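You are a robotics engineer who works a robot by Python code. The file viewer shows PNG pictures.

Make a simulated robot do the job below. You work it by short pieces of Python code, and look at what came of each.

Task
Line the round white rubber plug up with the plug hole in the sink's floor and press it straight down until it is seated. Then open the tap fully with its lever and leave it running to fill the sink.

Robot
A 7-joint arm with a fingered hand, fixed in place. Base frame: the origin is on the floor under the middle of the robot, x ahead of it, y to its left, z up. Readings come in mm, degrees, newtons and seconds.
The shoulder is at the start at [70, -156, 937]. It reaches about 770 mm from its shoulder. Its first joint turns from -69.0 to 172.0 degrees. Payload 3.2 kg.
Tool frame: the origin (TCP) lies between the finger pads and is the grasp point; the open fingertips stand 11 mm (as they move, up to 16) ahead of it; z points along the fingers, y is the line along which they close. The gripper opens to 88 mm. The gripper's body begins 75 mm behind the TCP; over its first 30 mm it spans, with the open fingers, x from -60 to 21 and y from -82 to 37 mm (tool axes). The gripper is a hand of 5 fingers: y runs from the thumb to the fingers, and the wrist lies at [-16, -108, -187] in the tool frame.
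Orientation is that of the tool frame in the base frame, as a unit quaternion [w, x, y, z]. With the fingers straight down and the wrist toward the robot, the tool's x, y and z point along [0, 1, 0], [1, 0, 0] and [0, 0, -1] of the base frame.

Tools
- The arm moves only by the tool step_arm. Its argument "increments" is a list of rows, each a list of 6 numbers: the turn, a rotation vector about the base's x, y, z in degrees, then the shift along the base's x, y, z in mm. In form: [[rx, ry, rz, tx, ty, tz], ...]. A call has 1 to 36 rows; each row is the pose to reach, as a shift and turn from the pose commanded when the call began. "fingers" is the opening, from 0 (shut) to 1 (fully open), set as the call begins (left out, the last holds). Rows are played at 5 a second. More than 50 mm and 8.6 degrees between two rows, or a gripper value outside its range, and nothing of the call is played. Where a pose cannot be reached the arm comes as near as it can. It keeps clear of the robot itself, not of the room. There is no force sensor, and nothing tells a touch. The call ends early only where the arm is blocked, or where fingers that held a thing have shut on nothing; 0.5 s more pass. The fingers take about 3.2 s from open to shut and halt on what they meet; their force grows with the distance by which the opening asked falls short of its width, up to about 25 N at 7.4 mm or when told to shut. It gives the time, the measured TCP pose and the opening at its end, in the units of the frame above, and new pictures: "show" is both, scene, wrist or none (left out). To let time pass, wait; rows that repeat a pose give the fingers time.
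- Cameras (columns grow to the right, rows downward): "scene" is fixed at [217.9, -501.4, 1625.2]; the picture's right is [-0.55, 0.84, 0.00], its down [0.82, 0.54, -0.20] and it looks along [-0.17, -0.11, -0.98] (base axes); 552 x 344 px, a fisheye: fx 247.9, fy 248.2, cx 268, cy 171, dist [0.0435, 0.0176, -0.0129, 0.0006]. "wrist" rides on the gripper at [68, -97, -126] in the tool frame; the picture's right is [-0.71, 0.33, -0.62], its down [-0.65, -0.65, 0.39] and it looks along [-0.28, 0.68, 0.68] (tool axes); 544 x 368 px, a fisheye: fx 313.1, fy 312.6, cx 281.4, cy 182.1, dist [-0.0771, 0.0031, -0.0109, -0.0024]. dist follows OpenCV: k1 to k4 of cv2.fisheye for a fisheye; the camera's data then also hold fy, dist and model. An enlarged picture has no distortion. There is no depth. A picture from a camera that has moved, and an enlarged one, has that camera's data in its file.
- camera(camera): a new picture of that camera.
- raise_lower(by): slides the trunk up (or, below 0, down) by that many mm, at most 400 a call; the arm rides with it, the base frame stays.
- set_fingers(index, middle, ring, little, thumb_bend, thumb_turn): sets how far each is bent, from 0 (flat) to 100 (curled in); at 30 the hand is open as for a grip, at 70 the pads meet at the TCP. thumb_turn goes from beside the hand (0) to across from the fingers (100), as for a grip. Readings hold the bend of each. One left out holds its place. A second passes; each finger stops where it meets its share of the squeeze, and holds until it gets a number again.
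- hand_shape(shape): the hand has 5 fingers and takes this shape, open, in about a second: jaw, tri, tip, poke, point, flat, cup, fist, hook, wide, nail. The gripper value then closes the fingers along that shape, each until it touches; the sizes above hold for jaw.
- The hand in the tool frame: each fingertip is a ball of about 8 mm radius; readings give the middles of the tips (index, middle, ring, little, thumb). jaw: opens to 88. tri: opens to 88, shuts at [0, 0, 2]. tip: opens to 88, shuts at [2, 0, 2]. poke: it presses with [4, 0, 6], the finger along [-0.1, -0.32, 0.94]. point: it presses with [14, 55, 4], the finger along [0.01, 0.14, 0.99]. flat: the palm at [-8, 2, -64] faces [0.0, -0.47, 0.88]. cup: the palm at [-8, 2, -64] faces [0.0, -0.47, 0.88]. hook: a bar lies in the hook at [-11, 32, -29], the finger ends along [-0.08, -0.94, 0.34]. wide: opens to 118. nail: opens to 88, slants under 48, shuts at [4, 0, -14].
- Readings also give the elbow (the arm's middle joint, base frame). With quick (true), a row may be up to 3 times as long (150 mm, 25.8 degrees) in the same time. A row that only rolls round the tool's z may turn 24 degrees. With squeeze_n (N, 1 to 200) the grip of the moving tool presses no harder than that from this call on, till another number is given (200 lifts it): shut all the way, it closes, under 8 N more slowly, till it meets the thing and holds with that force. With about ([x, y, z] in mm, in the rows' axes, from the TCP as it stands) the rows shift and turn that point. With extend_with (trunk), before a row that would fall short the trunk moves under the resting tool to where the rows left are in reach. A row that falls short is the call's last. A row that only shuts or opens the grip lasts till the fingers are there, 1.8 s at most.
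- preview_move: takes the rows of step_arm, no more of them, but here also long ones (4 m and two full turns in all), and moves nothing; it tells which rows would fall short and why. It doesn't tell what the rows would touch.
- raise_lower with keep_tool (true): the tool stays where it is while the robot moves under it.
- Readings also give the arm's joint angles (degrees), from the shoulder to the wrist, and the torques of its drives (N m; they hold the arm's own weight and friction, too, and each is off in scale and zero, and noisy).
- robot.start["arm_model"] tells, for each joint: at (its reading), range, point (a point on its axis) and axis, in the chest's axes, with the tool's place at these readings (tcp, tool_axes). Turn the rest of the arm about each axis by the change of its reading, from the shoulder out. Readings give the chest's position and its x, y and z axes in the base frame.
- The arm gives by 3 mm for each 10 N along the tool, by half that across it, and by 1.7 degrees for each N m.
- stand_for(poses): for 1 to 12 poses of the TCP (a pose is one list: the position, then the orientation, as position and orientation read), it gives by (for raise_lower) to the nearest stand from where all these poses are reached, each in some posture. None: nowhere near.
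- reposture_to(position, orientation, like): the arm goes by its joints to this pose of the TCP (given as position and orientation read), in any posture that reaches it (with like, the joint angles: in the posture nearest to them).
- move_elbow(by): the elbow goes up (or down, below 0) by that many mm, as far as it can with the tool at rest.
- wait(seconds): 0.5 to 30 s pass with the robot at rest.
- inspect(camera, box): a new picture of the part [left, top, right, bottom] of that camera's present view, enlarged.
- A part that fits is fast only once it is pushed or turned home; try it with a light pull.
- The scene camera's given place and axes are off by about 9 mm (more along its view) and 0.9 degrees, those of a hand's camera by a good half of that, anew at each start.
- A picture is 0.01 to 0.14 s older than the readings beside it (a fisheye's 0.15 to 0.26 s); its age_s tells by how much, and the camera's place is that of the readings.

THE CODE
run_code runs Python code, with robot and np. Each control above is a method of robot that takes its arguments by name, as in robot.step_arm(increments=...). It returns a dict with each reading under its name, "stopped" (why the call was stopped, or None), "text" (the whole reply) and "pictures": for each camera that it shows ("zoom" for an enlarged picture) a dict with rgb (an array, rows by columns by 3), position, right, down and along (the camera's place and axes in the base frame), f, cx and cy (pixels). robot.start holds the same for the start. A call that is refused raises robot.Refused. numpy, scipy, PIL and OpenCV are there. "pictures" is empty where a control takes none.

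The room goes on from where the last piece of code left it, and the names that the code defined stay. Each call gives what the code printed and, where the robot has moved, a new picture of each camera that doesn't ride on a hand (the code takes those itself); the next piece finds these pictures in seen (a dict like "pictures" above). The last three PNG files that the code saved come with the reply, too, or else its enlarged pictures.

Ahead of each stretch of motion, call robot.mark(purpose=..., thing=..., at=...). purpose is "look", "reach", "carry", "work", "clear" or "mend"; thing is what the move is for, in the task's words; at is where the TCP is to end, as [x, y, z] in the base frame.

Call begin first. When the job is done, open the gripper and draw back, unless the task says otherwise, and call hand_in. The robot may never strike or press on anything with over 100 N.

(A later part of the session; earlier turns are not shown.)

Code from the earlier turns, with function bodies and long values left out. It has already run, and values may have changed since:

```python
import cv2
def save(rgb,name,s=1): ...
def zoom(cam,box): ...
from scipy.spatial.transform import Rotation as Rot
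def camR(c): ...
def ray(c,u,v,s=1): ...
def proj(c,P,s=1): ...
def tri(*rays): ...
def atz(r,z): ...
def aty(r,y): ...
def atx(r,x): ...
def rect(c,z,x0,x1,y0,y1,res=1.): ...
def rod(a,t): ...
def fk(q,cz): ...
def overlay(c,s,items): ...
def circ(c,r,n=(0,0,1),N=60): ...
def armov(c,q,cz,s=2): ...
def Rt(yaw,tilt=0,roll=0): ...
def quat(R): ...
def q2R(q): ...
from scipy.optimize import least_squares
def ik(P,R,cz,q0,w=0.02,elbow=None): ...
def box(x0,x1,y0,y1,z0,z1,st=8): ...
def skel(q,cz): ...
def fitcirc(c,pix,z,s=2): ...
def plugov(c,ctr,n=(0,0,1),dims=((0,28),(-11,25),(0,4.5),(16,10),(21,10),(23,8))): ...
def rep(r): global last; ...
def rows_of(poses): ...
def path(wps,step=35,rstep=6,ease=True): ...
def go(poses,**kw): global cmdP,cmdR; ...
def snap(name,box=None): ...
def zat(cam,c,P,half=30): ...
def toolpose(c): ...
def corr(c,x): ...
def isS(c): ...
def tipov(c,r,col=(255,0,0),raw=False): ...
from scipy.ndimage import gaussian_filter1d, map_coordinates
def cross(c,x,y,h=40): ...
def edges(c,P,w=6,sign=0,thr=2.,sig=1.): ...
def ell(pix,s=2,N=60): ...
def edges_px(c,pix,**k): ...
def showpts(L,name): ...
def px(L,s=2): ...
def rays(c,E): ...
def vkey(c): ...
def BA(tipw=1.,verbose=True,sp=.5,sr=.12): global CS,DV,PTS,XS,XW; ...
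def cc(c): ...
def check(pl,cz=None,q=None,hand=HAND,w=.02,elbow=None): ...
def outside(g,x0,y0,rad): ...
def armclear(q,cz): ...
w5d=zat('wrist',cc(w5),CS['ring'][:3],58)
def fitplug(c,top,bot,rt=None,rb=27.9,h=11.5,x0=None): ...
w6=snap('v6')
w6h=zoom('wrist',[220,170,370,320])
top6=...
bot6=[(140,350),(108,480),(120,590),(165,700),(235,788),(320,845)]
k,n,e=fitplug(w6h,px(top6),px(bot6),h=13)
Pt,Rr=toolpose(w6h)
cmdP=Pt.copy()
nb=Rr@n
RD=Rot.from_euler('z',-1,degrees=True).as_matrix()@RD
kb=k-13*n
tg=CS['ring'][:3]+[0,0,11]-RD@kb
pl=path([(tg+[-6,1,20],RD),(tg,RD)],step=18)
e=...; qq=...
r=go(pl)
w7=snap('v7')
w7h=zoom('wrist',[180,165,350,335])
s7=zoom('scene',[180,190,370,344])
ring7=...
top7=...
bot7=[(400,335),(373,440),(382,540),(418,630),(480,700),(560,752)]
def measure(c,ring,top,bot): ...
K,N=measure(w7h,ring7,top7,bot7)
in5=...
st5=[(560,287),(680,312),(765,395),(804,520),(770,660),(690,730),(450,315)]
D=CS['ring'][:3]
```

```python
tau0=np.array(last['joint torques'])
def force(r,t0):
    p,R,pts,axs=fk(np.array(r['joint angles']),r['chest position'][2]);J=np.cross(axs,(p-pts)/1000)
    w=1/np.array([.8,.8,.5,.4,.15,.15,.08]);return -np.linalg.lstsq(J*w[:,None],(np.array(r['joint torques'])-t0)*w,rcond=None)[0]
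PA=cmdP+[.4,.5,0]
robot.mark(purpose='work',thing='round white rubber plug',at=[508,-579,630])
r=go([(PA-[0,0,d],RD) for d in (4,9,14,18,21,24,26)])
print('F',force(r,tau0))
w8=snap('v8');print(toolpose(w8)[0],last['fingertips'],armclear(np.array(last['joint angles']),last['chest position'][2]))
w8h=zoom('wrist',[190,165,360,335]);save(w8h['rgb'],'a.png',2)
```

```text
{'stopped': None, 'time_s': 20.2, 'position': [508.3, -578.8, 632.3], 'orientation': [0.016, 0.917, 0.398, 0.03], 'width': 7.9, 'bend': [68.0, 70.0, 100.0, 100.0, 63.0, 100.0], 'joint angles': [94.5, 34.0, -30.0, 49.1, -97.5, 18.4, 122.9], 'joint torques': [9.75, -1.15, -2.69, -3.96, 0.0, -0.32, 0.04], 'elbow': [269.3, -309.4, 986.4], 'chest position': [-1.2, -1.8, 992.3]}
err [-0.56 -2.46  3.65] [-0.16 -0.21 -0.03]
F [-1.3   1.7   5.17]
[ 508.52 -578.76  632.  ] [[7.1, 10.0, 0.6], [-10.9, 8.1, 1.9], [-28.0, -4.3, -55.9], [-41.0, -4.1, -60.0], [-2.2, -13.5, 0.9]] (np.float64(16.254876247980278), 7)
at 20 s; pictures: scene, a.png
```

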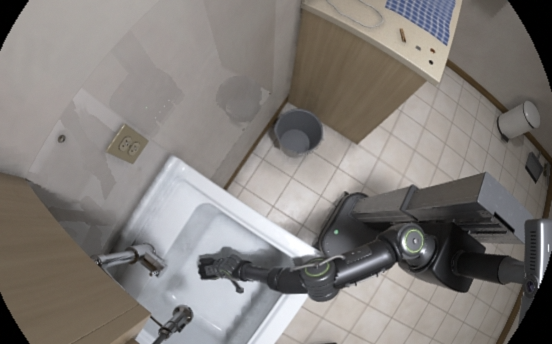

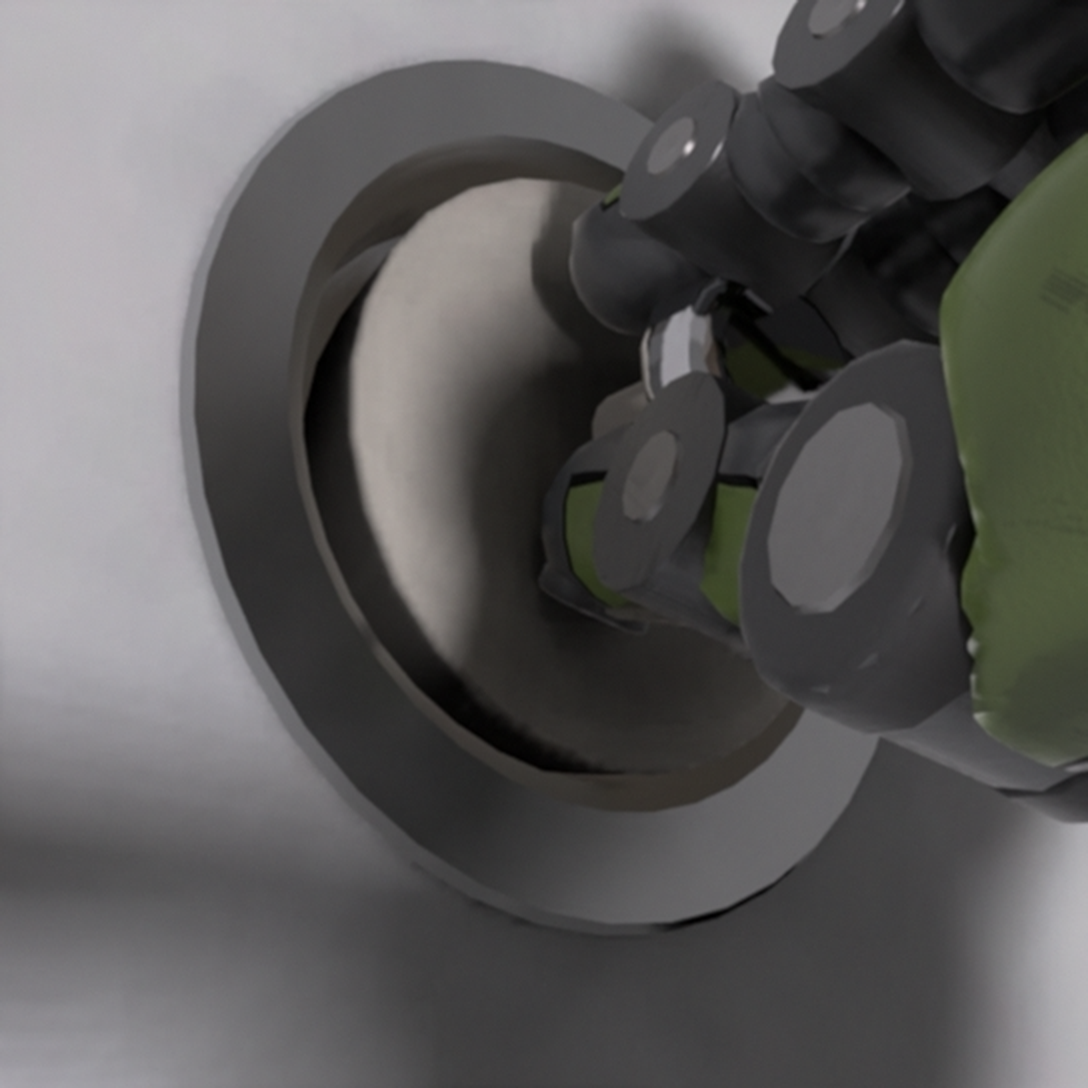

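```python
ring8=[(650,120),(560,77),(460,60),(375,74),(300,118),(240,195),(205,295),(196,410),(220,560),(275,690),(350,795),(440,868),(560,918),(650,925),(740,907),(815,850),(862,778)]
top8=[(530,178),(460,193),(410,228),(368,298),(350,400),(365,505),(408,608),(475,692),(570,752),(655,772),(712,760),(757,735),(790,700),(600,190)]
K,N=measure(w8h,ring8,top8,[])
r=go([(PA-[0,0,d],RD) for d in (28,30,32)])
print('F',force(r,tau0))
w9=snap('v9');print(toolpose(w9)[0],last['fingertips'],armclear(np.array(last['joint angles']),last['chest position'][2]))
w9h=zoom('wrist',[190,165,360,335]);save(w9h['rgb'],'a.png',2)
```

```text
ring (array([ 508.06, -579.86,   43.09]), np.float64(0.18145078177020765)) 616.9125128915521 at616 (array([ 508.26, -580.66,   43.39]), np.float64(0.18270187131859178))
plug top [ 507.31 -582.1   617.06] bottom [ 507.27 -582.23  604.06] [0.   0.01 1.  ] 0.07318419105179101 [-3.91  0.64 14.83]
{'stopped': None, 'time_s': 20.9, 'position': [508.2, -578.5, 632.3], 'orientation': [0.018, 0.916, 0.399, 0.03], 'width': 8.0, 'bend': [68.0, 70.0, 100.0, 100.0, 63.0, 100.0], 'joint angles': [94.3, 34.0, -29.7, 49.0, -97.2, 18.0, 122.4], 'joint torques': [5.77, -0.78, -0.63, -1.15, -0.23, 0.47, -0.04], 'elbow': [268.7, -303.0, 984.5], 'chest position': [-1.2, -0.2, 992.1]}
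err [-0.66 -2.16  9.65] [-0.37 -0.3   0.11]
F [-2.89  0.75 15.75]
[ 507.75 -579.21  630.71] [[7.1, 10.0, 0.6], [-10.9, 8.1, 1.9], [-28.0, -4.3, -55.9], [-41.0, -4.1, -60.0], [-2.2, -13.5, 0.9]] (np.float64(15.123515193272759), 7)
at 21 s; pictures: scene, a.png
```

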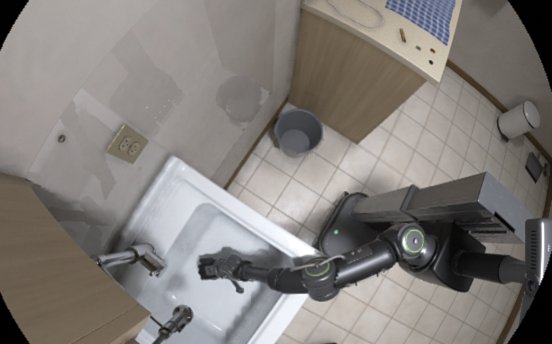

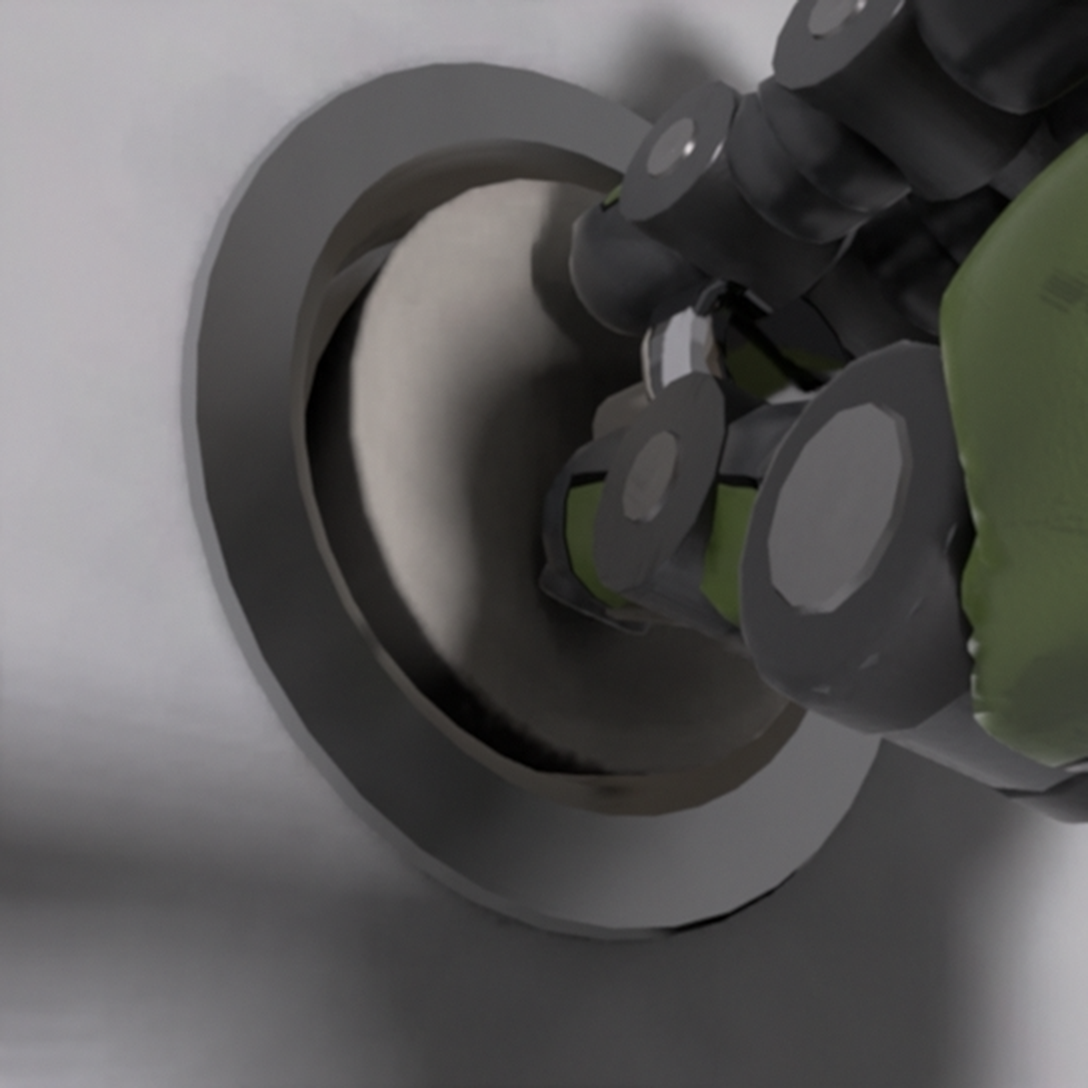

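```python
r=go([(PA-[0,0,d],RD) for d in (35,38)])
print('F',force(r,tau0))
w10h=zoom('wrist',[190,165,360,335]);save(w10h['rgb'],'a.png',2)
def shift(a,b,bx):
    g=lambda c:np.asarray(c['rgb']).astype(np.float32).mean(2)
    m=np.zeros(g(a).shape,np.uint8)
    for x0,y0,x1,y1 in bx: m[y0//2:y1//2,x0//2:x1//2]=1
    W=np.eye(2,3,dtype=np.float32)
    try: _,W=cv2.findTransformECC(g(a),g(b),W,cv2.MOTION_TRANSLATION,(3,200,1e-5),m,5)
    except Exception as e: return None
    return W[:,2]*2
RB=[(150,30,280,600),(280,30,520,120),(480,880,820,960)];PB=[(338,330,400,520),(430,180,520,215)]
for c in (w9h,w10h): print('ring',shift(w8h,c,RB),'plug',shift(w8h,c,PB))
```

```text
{'stopped': None, 'time_s': 21.6, 'position': [508.2, -577.9, 630.8], 'orientation': [0.02, 0.917, 0.398, 0.03], 'width': 6.5, 'bend': [68.0, 70.0, 100.0, 100.0, 63.0, 100.0], 'joint angles': [93.3, 34.1, -29.7, 48.0, -97.1, 18.2, 123.0], 'joint torques': [2.69, -0.98, 1.12, 2.03, -0.49, 0.93, -0.14], 'elbow': [268.1, -307.4, 976.7], 'chest position': [-2.4, 1.6, 993.0]}
err [-0.66 -1.56 14.15] [-0.58 -0.39 -0.04]
F [-4.25  0.94 26.21]
ring [1.71 3.55] plug [0.57 0.4 ]
ring [2.86 3.18] plug [1.22 0.24]
at 22 s; pictures: scene, a.png
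```

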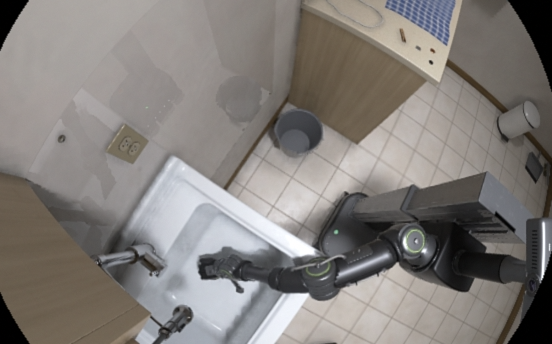

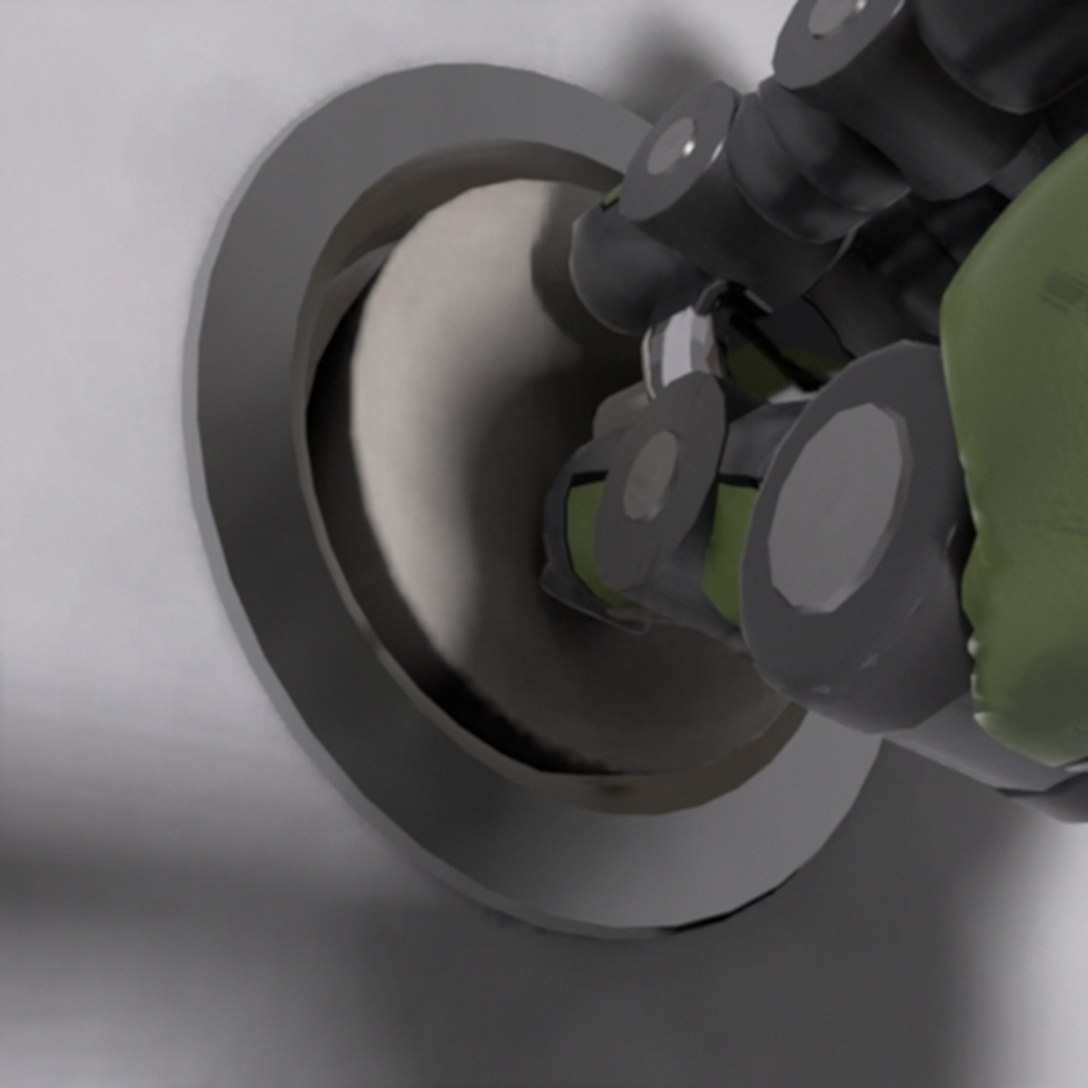

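```python
r=go([(PA-[0,0,d],RD) for d in (32,26,22.5,20.5)])
print('F',force(r,tau0))
w11h=zoom('wrist',[190,165,360,335]);save(w11h['rgb'],'a.png',2)
print(toolpose(w11h)[0])
for c in (w11h,): print('ring',shift(w8h,c,RB),'plug',shift(w8h,c,PB))
```

```text
{'stopped': None, 'time_s': 22.7, 'position': [509.2, -578.2, 634.7], 'orientation': [0.015, 0.916, 0.399, 0.03], 'width': 6.6, 'bend': [68.0, 70.0, 100.0, 100.0, 63.0, 100.0], 'joint angles': [96.3, 33.7, -30.5, 51.0, -96.8, 18.3, 121.4], 'joint torques': [12.08, -1.39, -2.99, -5.18, 0.12, -0.27, 0.06], 'elbow': [270.0, -304.2, 990.8], 'chest position': [0.4, -1.6, 991.5]}
err [ 0.34 -1.86  0.55] [-0.06 -0.17  0.12]
F [ 0.64 -0.47 -1.44]
[ 508.17 -577.63  633.99]
ring [6.   0.05] plug [-4.34 -7.54]
at 23 s; pictures: scene, a.png
```

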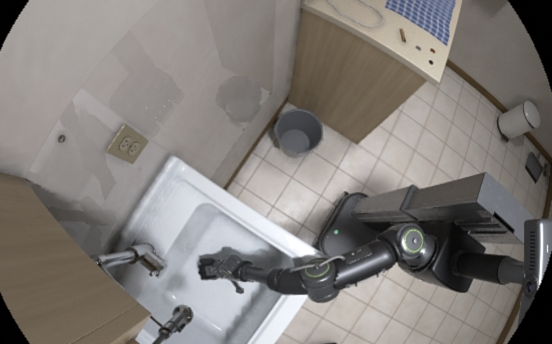

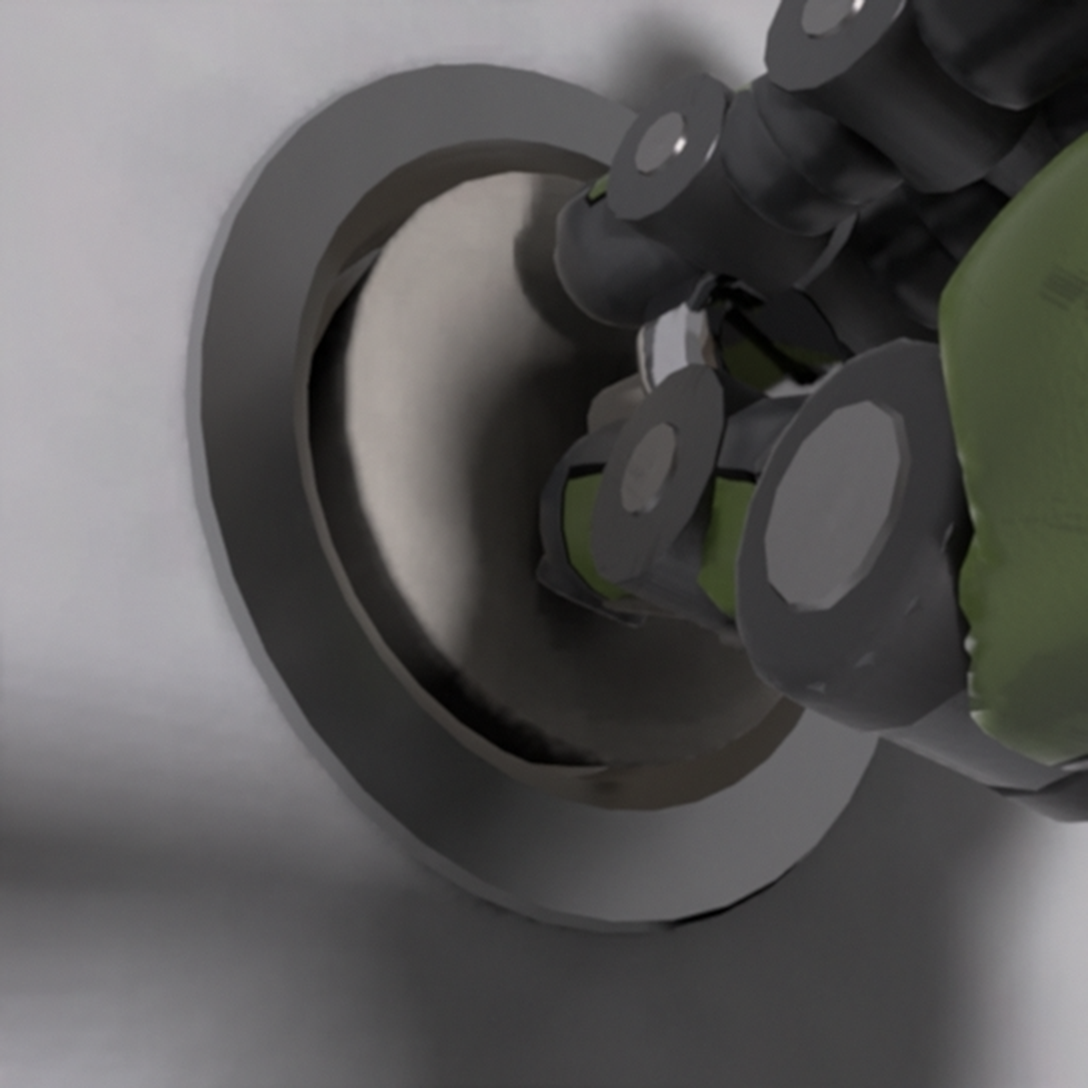

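```python
def polyedges(c,L,dx=0,dy=0,w=4,thr=1.2,m=6):
    L=px(np.array(L,float)+[dx,dy]);g=cv2.GaussianBlur(np.asarray(c['rgb']).astype(np.float32),(0,0),.8);out=[]
    a=np.arange(-w,w+.01,.1)
    for p0,p1 in zip(L[:-1],L[1:]):
        t=(p1-p0)/np.linalg.norm(p1-p0);n=np.array([t[1],-t[0]])
        for u in (np.arange(m)+.5)/m:
            p=p0+(p1-p0)*u;I=0
            for o in (-2,-1,0,1,2):
                s=p+o*t+a[:,None]*n;I=I+np.stack([map_coordinates(g[...,k],[s[:,1],s[:,0]],order=1) for k in range(3)],1)/5
            d=np.linalg.norm(gaussian_filter1d(I,6,axis=0,order=1,mode='nearest')*10,axis=1)/1.73;k=d.argmax()
            if d[k]>thr and 3<k<len(a)-4: out.append(p+a[k]*n)
    return np.array(out)
def fit3(c,E,r,free=False):
    o,d=rays(corr(c,XW),E)
    def f(x):
        n=np.array([x[3],x[4],1.]) if free else np.array([0,0,1.]);t=((x[:3]-o)@n)/(d@n);return np.linalg.norm(o+d*t[:,None]-x[:3],axis=1)-r
    s=least_squares(f,[507,-580,616]+([0,0] if free else []),loss='cauchy',f_scale=.2);return s.x,np.median(abs(s.fun)).round(2)
tp=[top8[-1]]+top8[:-1];L=[]
for c,rs,ps in ((w8h,(0,0),(0,0)),(w9h,(2,3),(0,0)),(w10h,(3,3),(1,0)),(w11h,(5,0),(-4,-7))):
    Er=polyedges(c,ring8,*rs,w=3);Ep=polyedges(c,tp,*ps,w=2.5);L.append((c,np.vstack([Er,Ep])))
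    a,_=fit3(c,Er,43.0);b,_=fit3(c,Ep,29.9);print(a,b,b-a,fit3(c,Er,43,True),fit3(c,Ep,29.9,True))
showpts(L,'a.png')
```

```text
[ 508.32 -580.09  616.77] [ 507.15 -581.65  617.39] [-1.18 -1.56  0.62] (array([ 508.32, -579.99,  616.86,    0.  ,   -0.  ]), np.float64(0.04)) (array([ 507.22, -581.82,  617.32,    0.  ,    0.01]), np.float64(0.07))
[ 507.24 -580.54  615.62] [ 506.34 -582.09  616.15] [-0.9  -1.55  0.53] (array([ 507.23, -580.45,  615.68,    0.  ,   -0.  ]), np.float64(0.03)) (array([ 506.46, -582.44,  615.99,    0.  ,    0.01]), np.float64(0.07))
[ 507.05 -580.69  616.51] [ 506.1  -582.14  617.14] [-0.94 -1.45  0.63] (array([ 507.05, -580.66,  616.56,    0.  ,   -0.  ]), np.float64(0.04)) (array([ 506.23, -582.5 ,  616.97,    0.  ,    0.01]), np.float64(0.08))
[ 507.96 -579.93  617.99] [ 507.57 -580.3   619.38] [-0.39 -0.37  1.4 ] (array([ 507.95, -579.82,  618.08,    0.  ,   -0.  ]), np.float64(0.04)) (array([ 507.59, -580.31,  619.39,    0.  ,    0.  ]), np.float64(0.06))
at 23 s; pictures: a.png
```

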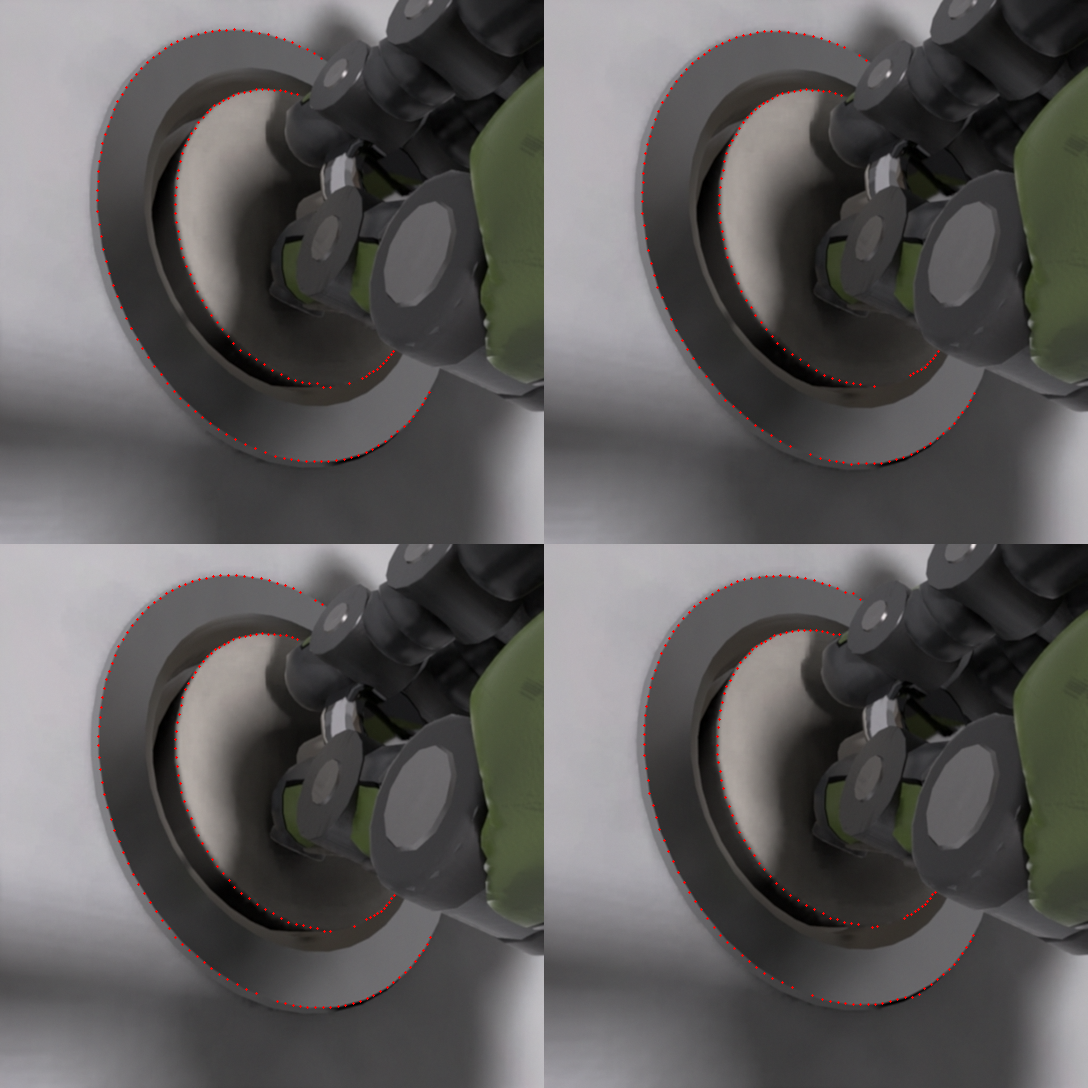

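```python
r=go([(PA-[0,0,d],RD) for d in (18.5,)])
print('F',force(r,tau0))
w12h=zoom('wrist',[190,165,360,335]);save(w12h['rgb'],'a.png',2)
print(toolpose(w12h)[0])
c=w12h;rs=shift(w8h,c,RB);ps=shift(w8h,c,PB);print(rs,ps)
Er=polyedges(c,ring8,*rs,w=3.5);Ep=polyedges(c,tp,*ps,w=2.5)
a,_=fit3(c,Er,43.0);b,_=fit3(c,Ep,29.9);print(a,b,b-a,fit3(c,Er,43,True),fit3(c,Ep,29.9,True))
```

```text
{'stopped': None, 'time_s': 23.2, 'position': [508.3, -578.9, 635.7], 'orientation': [0.015, 0.916, 0.399, 0.03], 'width': 6.6, 'bend': [68.0, 70.0, 100.0, 100.0, 63.0, 100.0], 'joint angles': [96.7, 33.5, -30.9, 51.4, -97.0, 18.4, 121.5], 'joint torques': [12.11, -1.7, -3.13, -4.5, 0.09, -0.3, 0.1], 'elbow': [269.0, -306.2, 994.6], 'chest position': [0.4, -1.6, 991.6]}
err [-0.56 -2.56 -0.45] [-0.06 -0.17  0.12]
F [ 1.29 -0.66 -1.11]
[ 508.51 -578.41  637.66]
[-16.84  18.61] [-4.51 -6.56]
[ 507.51 -579.43  619.45] [ 507.89 -580.99  623.16] [ 0.38 -1.55  3.72] (array([ 507.37, -579.01,  620.06,    0.01,   -0.01]), np.float64(0.05)) (array([ 507.89, -580.96,  623.17,    0.  ,   -0.  ]), np.float64(0.06))
at 23 s; pictures: scene, a.png
```

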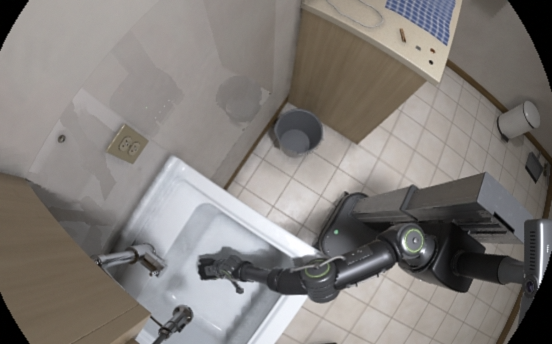

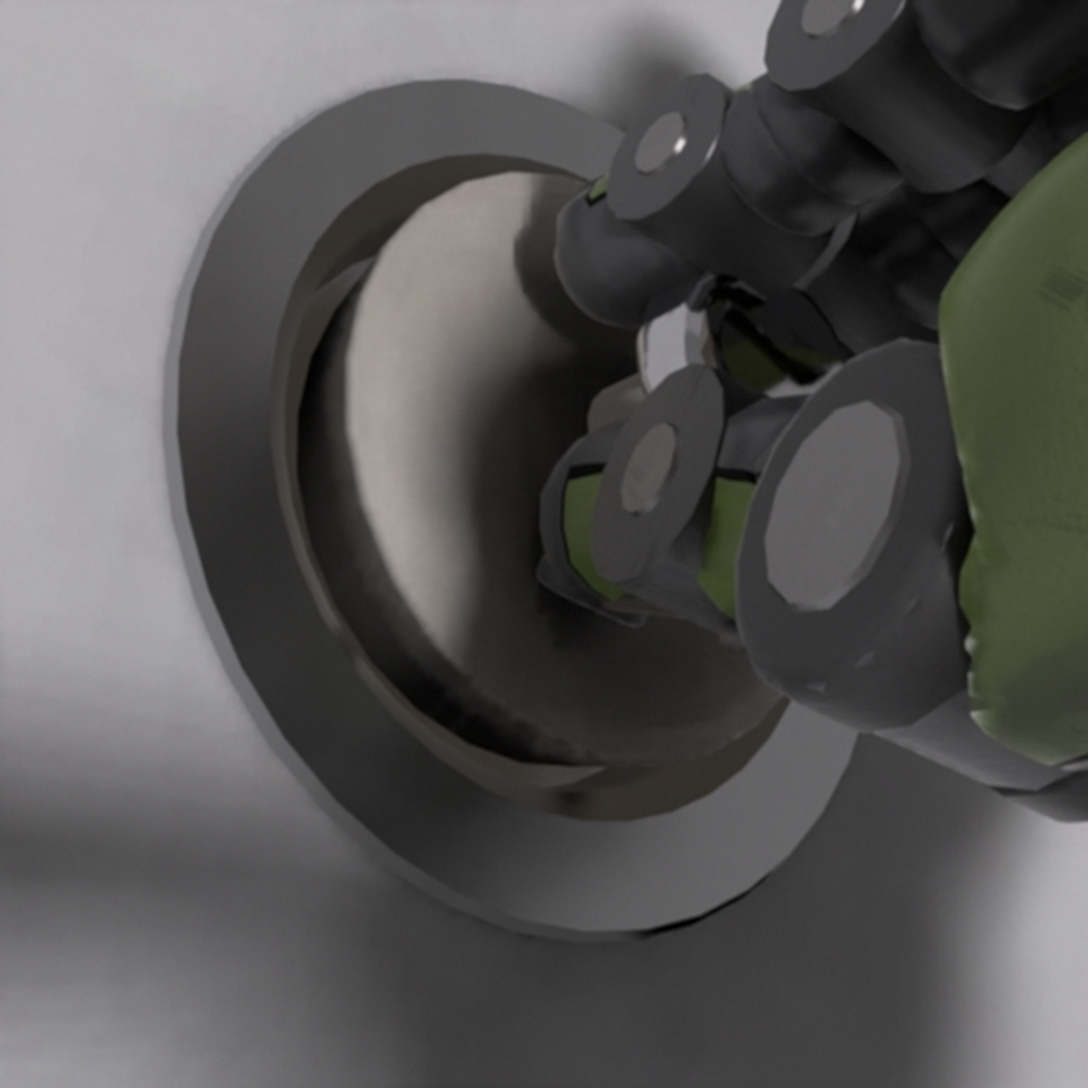

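```python
robot.mark(purpose='mend',thing='round white rubber plug',at=[508.5,-577.5,631])
PB_=PA+np.array([.3,1.3,0])
r=go([(PA-[0,0,11],RD),(PA-[0,0,4],RD),(PB_-[0,0,1],RD)]+[(PB_-[0,0,d],RD) for d in (5,11,16,19)])
def look(name):
    c=zoom('wrist',[190,165,360,335]);save(c['rgb'],name,2)
    rs=shift(w8h,c,RB);ps=shift(w8h,c,PB)
    Er=polyedges(c,ring8,*rs,w=3.5);Ep=polyedges(c,tp,*ps,w=2.5)
    a,e1=fit3(c,Er,43.0);b,e2=fit3(c,Ep,29.9);print('tool',toolpose(c)[0],'shifts',rs,ps,'plug-ring',b-a,e1,e2,'tilt',fit3(c,Ep,29.9,True)[0][3:].round(3)*57.3,'F',force(last,tau0),armclear(np.array(last['joint angles']),last['chest position'][2]));return c
w13h=look('a.png')
```

```text
{'stopped': None, 'time_s': 25.0, 'position': [506.5, -577.7, 633.7], 'orientation': [0.015, 0.916, 0.4, 0.029], 'width': 6.6, 'bend': [68.0, 70.0, 100.0, 100.0, 63.0, 100.0], 'joint angles': [96.5, 33.5, -30.7, 51.6, -96.0, 18.2, 120.6], 'joint torques': [11.45, -0.73, -3.15, -5.0, 0.14, -0.28, 0.06], 'elbow': [271.0, -303.8, 991.9], 'chest position': [0.4, -1.6, 991.6]}
err [-2.66 -2.66 -1.95] [-0.1  -0.06  0.23]
tool [ 507.82 -578.04  634.24] shifts [-8.79 13.16] [-4.61 -6.45] plug-ring [-0.03 -1.05  3.28] 0.15 0.06 tilt [ 0.34 -0.17] F [ 0.74 -0.1  -0.72] (np.float64(19.99814662124701), 7)
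at 25 s; pictures: scene, a.png
```

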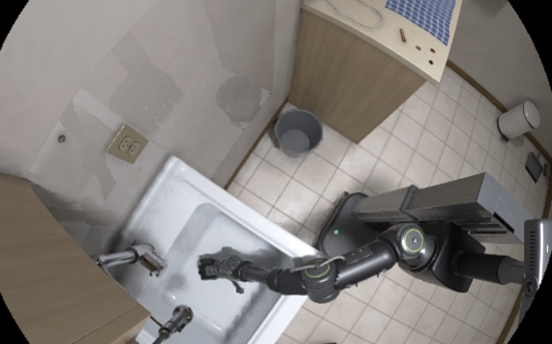

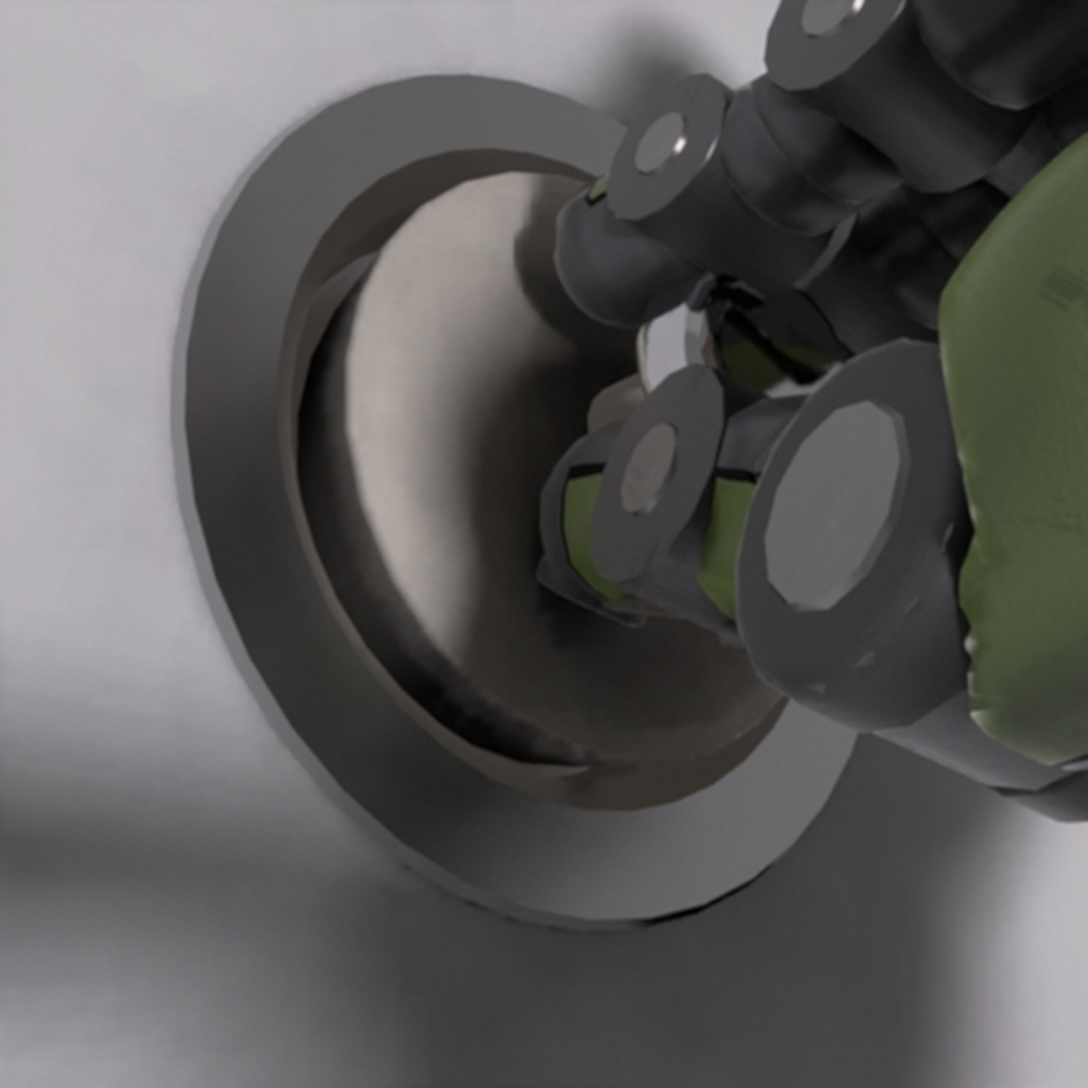

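```python
VR=np.array([atz(ray(corr(w8h,XW),u,v,2),616.77) for u,v in ring8])-[508.32,-580.09,616.77]
def meas(c):
    rs=shift(w8h,c,RB);ps=shift(w8h,c,PB)
    Er=polyedges(c,ring8,*rs,w=3.5);a,e1=fit3(c,Er,43.0)
    for w in (3,2.5,2):
        Er=polyedges(c,proj(corr(c,XW),a+VR,2),w=w);a,e1=fit3(c,Er,43.0)
    Ep=polyedges(c,tp,*ps,w=2.5);b,e2=fit3(c,Ep,29.9)
    print('plug-ring',b-a,e1,e2,len(Er),len(Ep),'in hand',ps);return (c,np.vstack([Er,Ep]))
showpts([meas(c) for c in (w10h,w11h,w12h,w13h)],'a.png')
```

```text
plug-ring [-0.9  -1.4   0.69] 0.07 0.06 90 74 in hand [1.22 0.24]
plug-ring [-0.37 -0.18  1.64] 0.08 0.06 88 72 in hand [-4.34 -7.54]
plug-ring [-0.08 -0.84  4.8 ] 0.07 0.07 86 75 in hand [-4.51 -6.56]
plug-ring [-0.29 -0.61  4.13] 0.14 0.06 87 73 in hand [-4.61 -6.45]
at 25 s; pictures: a.png
```

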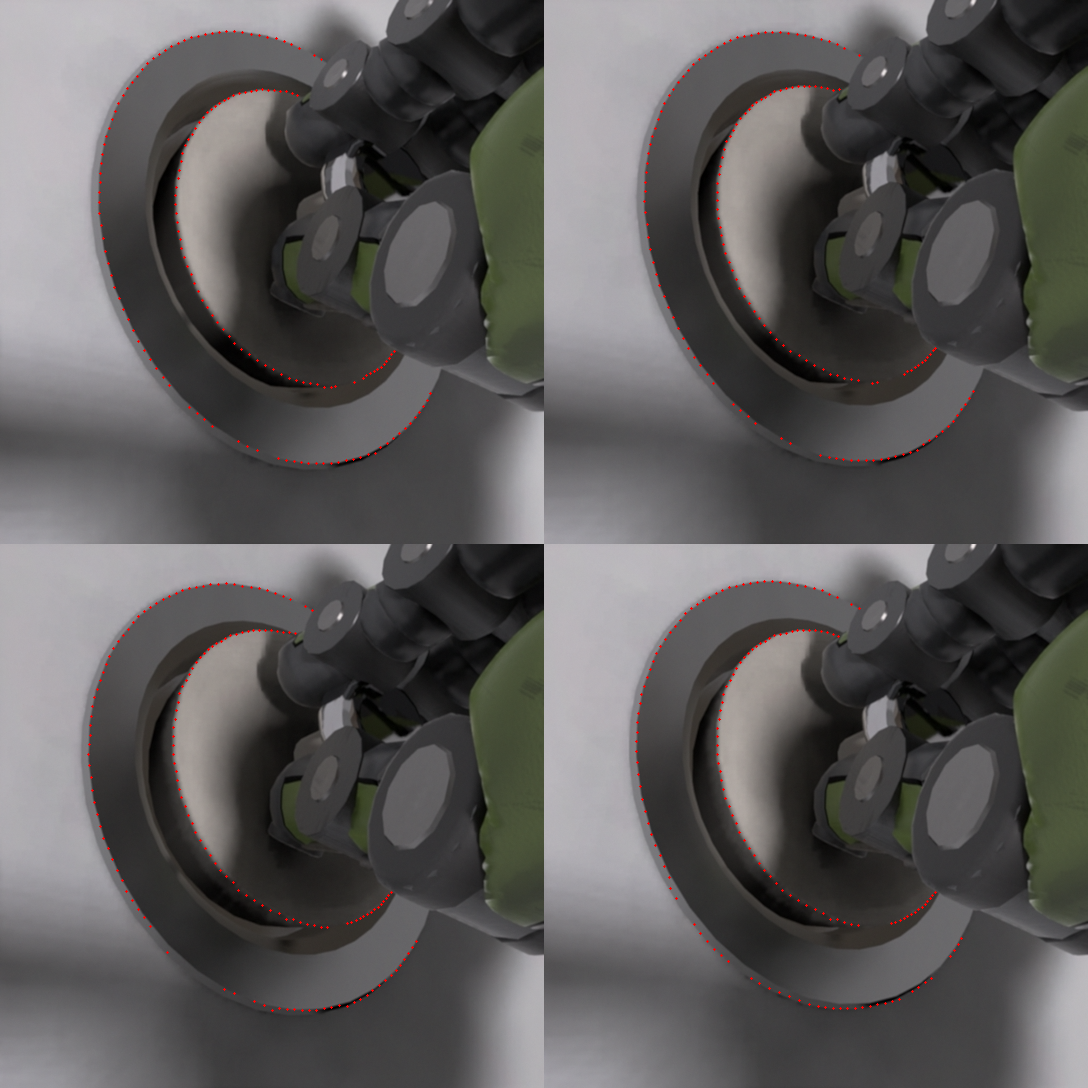

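```python
robot.mark(purpose='work',thing='round white rubber plug',at=[508.5,-577.5,631])
PB_=PB_+np.array([.2,.4,0])
r=go([(PB_-[0,0,d],RD) for d in (22,25,29,33,37,40)])
w14h=look('a.png');meas(w14h);
```

```text
{'stopped': None, 'time_s': 26.5, 'position': [509.1, -578.2, 631.9], 'orientation': [0.022, 0.916, 0.399, 0.031], 'width': 6.7, 'bend': [68.0, 70.0, 100.0, 100.0, 63.0, 100.0], 'joint angles': [93.1, 33.6, -30.1, 48.1, -95.7, 18.2, 122.4], 'joint torques': [0.57, -1.61, 0.83, 2.45, -0.78, 1.17, -0.12], 'elbow': [270.3, -304.0, 978.2], 'chest position': [-3.3, 2.8, 993.1]}
err [-0.26 -3.56 17.25] [-0.75 -0.59  0.1 ]
tool [ 508.18 -577.74  631.7 ] shifts [20.91  4.96] [-2.53 -7.83] plug-ring [0.37 0.31 0.53] 0.04 0.07 tilt [-0.   0.8] F [-3.37  0.06 27.71] (np.float64(12.000284749795384), 7)
plug-ring [0.41 0.4  0.67] 0.07 0.07 95 70 in hand [-2.53 -7.83]
at 26 s; pictures: scene, a.png
```

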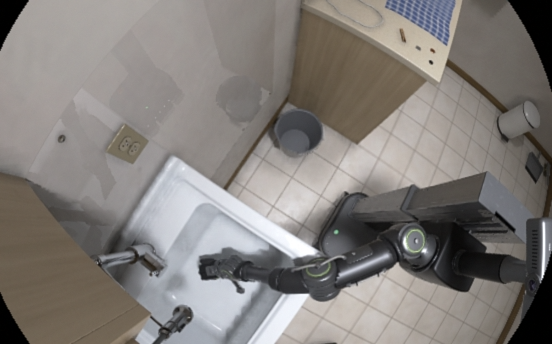

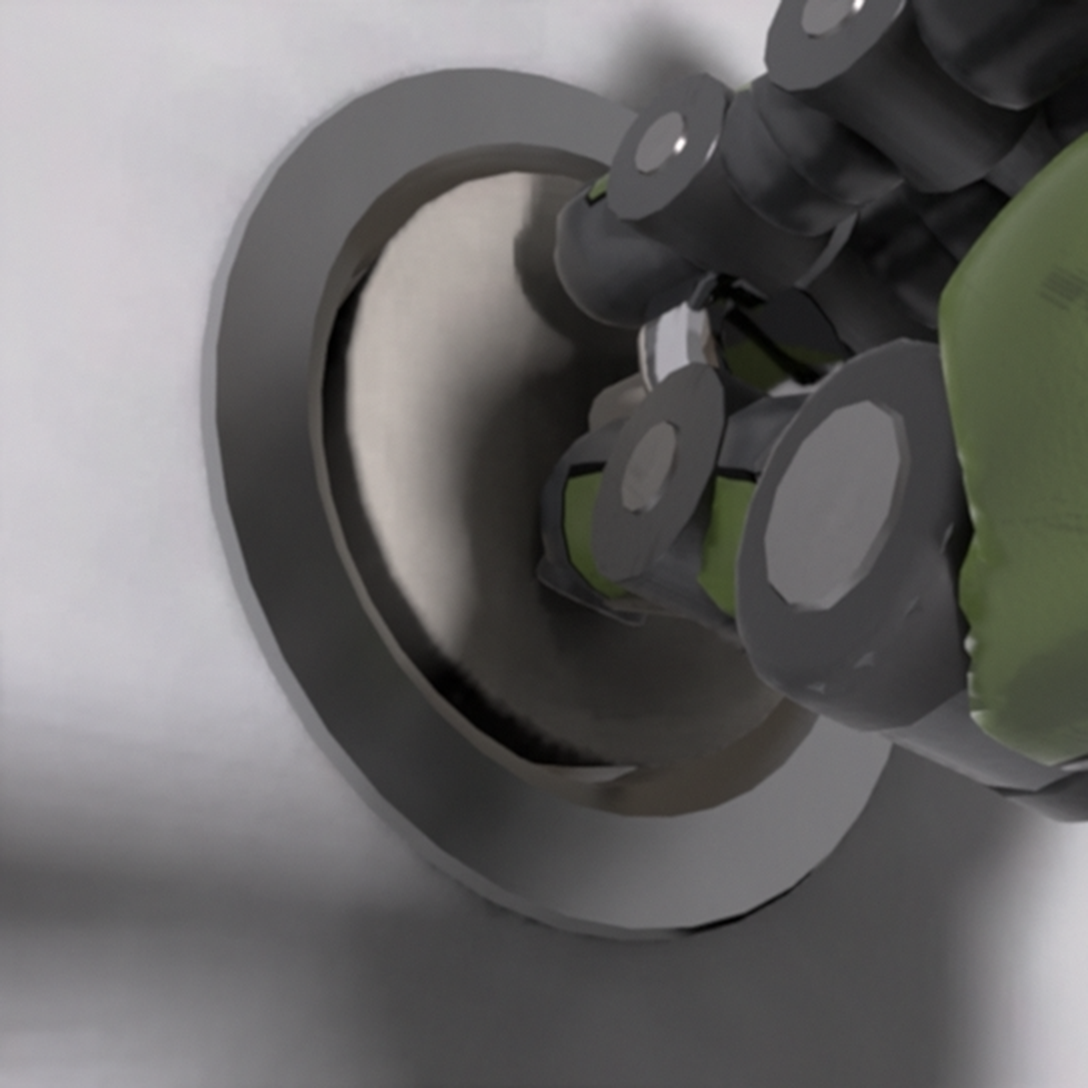

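```python
r=go([(PB_-[0,0,d],RD) for d in (33,27,23,21)])
w15h=look('a.png');meas(w15h);
import time
w15b=zoom('wrist',[190,165,360,335]);meas(w15b);
```

```text
{'stopped': None, 'time_s': 28.3, 'position': [510.5, -576.7, 633.7], 'orientation': [0.016, 0.916, 0.399, 0.03], 'width': 6.6, 'bend': [68.0, 70.0, 100.0, 100.0, 63.0, 100.0], 'joint angles': [97.2, 33.7, -29.6, 51.8, -98.4, 17.2, 121.7], 'joint torques': [12.63, -3.54, -0.93, -4.8, 0.34, 0.26, 0.07], 'elbow': [270.4, -304.0, 990.5], 'chest position': [-0.4, -2.6, 988.9]}
err [ 1.14 -2.06  0.05] [-0.16 -0.21  0.12]
tool [ 510.67 -575.43  632.5 ] shifts [22.24 22.06] [-3.95 -6.31] plug-ring [1.66 1.4  2.59] 0.06 0.07 tilt [ 0.69 -0.17] F [-3.17 -1.68  2.62] (np.float64(19.21558207492879), 7)
plug-ring [1.73 1.49 2.75] 0.07 0.07 88 78 in hand [-3.95 -6.31]
plug-ring [1.73 1.49 2.74] 0.07 0.08 88 78 in hand [-3.97 -6.38]
at 28 s; pictures: scene, a.png
```

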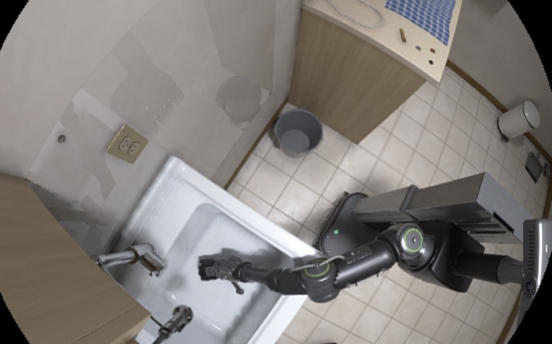

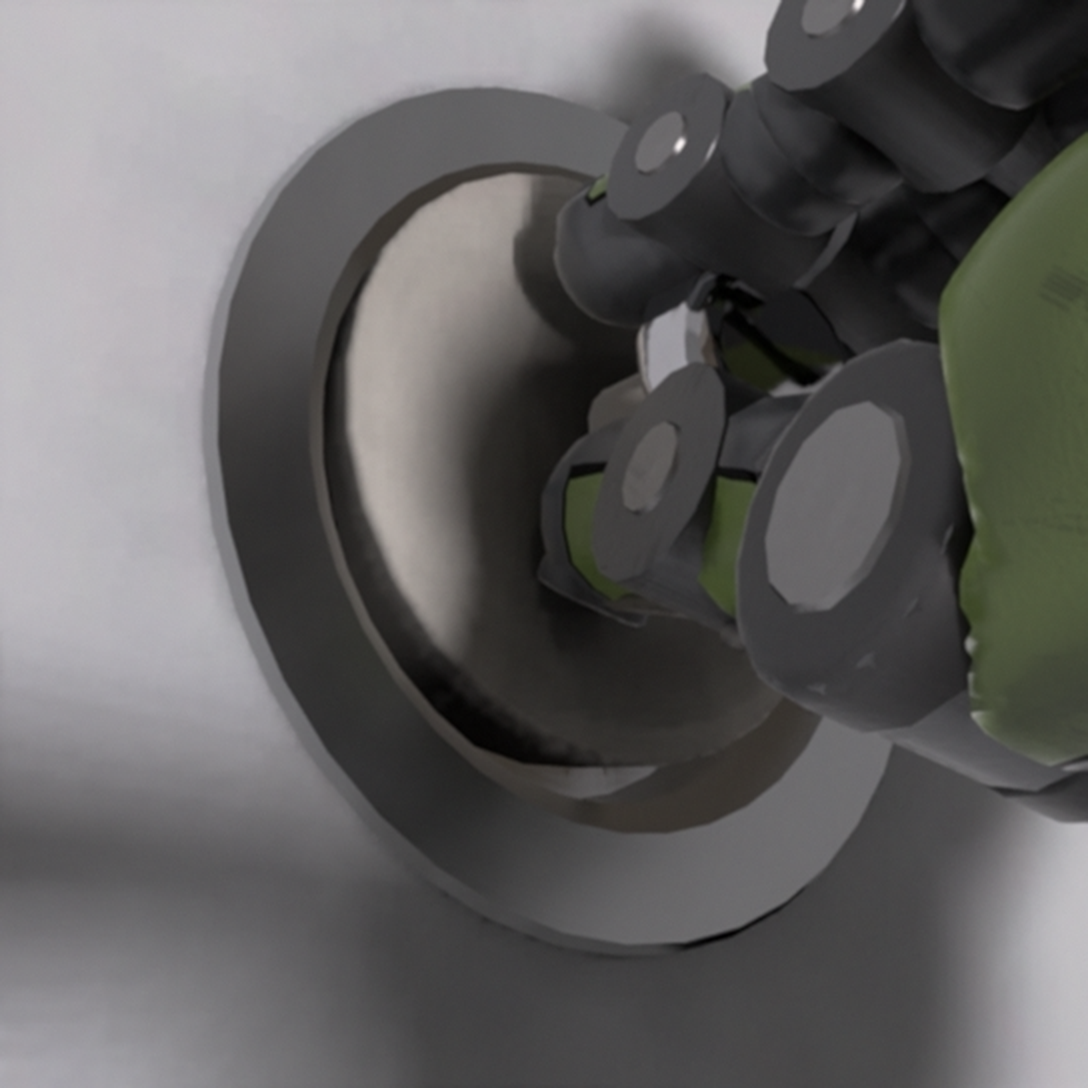

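```python
tauF=np.array([11.8,-1.4,-3.1,-4.9,0.12,-0.28,0.07])
def wrench(q,cz,tau):
    p,R,pts,axs=fk(np.array(q),cz);J=np.cross(axs,(p-[0,0,20]-pts)/1000);w=1/np.array([.4,.4,.2,.25,.04,.04,.03]);dt=np.array(tau)-tauF
    F=-np.linalg.lstsq(J*w[:,None],dt*w,rcond=None)[0];res=dt+J@F
    A=np.vstack([np.c_[J,axs]*w[:,None],np.c_[np.zeros((3,3)),np.eye(3)/.4]]);W=-np.linalg.lstsq(A,np.r_[dt*w,0,0,0],rcond=None)[0]
    print('F',F,'res',res,'W',W)
wrench(last['joint angles'],990,last['joint torques'])
for q,t in (([94.5,34,-30,49.1,-97.5,18.4,122.9],[9.75,-1.15,-2.69,-3.96,0,-.32,.04]),([94.3,34,-29.7,49,-97.2,18,122.4],[5.77,-.78,-.63,-1.15,-.23,.47,-.04]),([93.3,34.1,-29.7,48,-97.1,18.2,123],[2.69,-.98,1.12,2.03,-.49,.93,-.14]),([93.1,33.6,-30.1,48.1,-95.7,18.2,122.4],[.57,-1.61,.83,2.45,-.78,1.17,-.12])): wrench(q,992,t)
r=robot.wait(seconds=0.5);rep(r);wrench(last['joint angles'],990,last['joint torques'])
w16h=look('a.png');meas(w16h);
```

```text
F [-4.19 -0.71  4.27] res [ 1.13 -0.35  0.43  0.29  0.01 -0.02 -0.11] W [-2.87 -3.4   3.12  0.59  0.35  0.04]
F [-1.82  1.79  5.94] res [-0.14  0.09 -0.03 -0.06 -0.    0.    0.01] W [-2.08  2.24  6.17 -0.09 -0.05 -0.02]
F [-3.93  1.06 17.04] res [-0.04  1.3   0.12  0.02  0.06  0.02 -0.03] W [-3.95  3.08 18.6  -0.24  0.37 -0.31]
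F [-6.34  1.9  28.47] res [ 0.98  1.62  0.41  0.65  0.1   0.   -0.06] W [-3.8   1.24 28.43  0.23  0.82 -0.25]
F [-4.12  0.34 28.75] res [-0.12  0.73  0.02  0.04  0.03  0.01  0.01] W [-4.04  1.44 29.47 -0.17  0.16 -0.14]
{'stopped': None, 'time_s': 28.8, 'position': [510.5, -576.7, 633.7], 'orientation': [0.016, 0.916, 0.399, 0.03], 'width': 6.6, 'bend': [68.0, 70.0, 100.0, 100.0, 63.0, 100.0], 'joint angles': [97.3, 33.7, -29.6, 51.8, -98.4, 17.2, 121.7], 'joint torques': [12.35, -3.3, -1.45, -4.99, 0.29, 0.31, 0.11], 'elbow': [270.4, -304.0, 990.5], 'chest position': [-0.5, -2.7, 988.9]}
F [-2.56 -1.71  2.03] res [ 0.48 -0.28  0.19  0.08  0.   -0.01 -0.06] W [-2.15 -2.86  1.61  0.27  0.14  0.01]
tool [ 510.67 -575.35  632.51] shifts [24.33 20.1 ] [-3.72 -7.96] plug-ring [1.5  1.52 2.49] 0.06 0.07 tilt [ 0.69 -0.  ] F [-1.88 -2.37  0.88] (np.float64(19.595985835219935), 7)
plug-ring [1.57 1.64 2.66] 0.07 0.07 88 77 in hand [-3.72 -7.96]
at 29 s; pictures: scene, a.png
```

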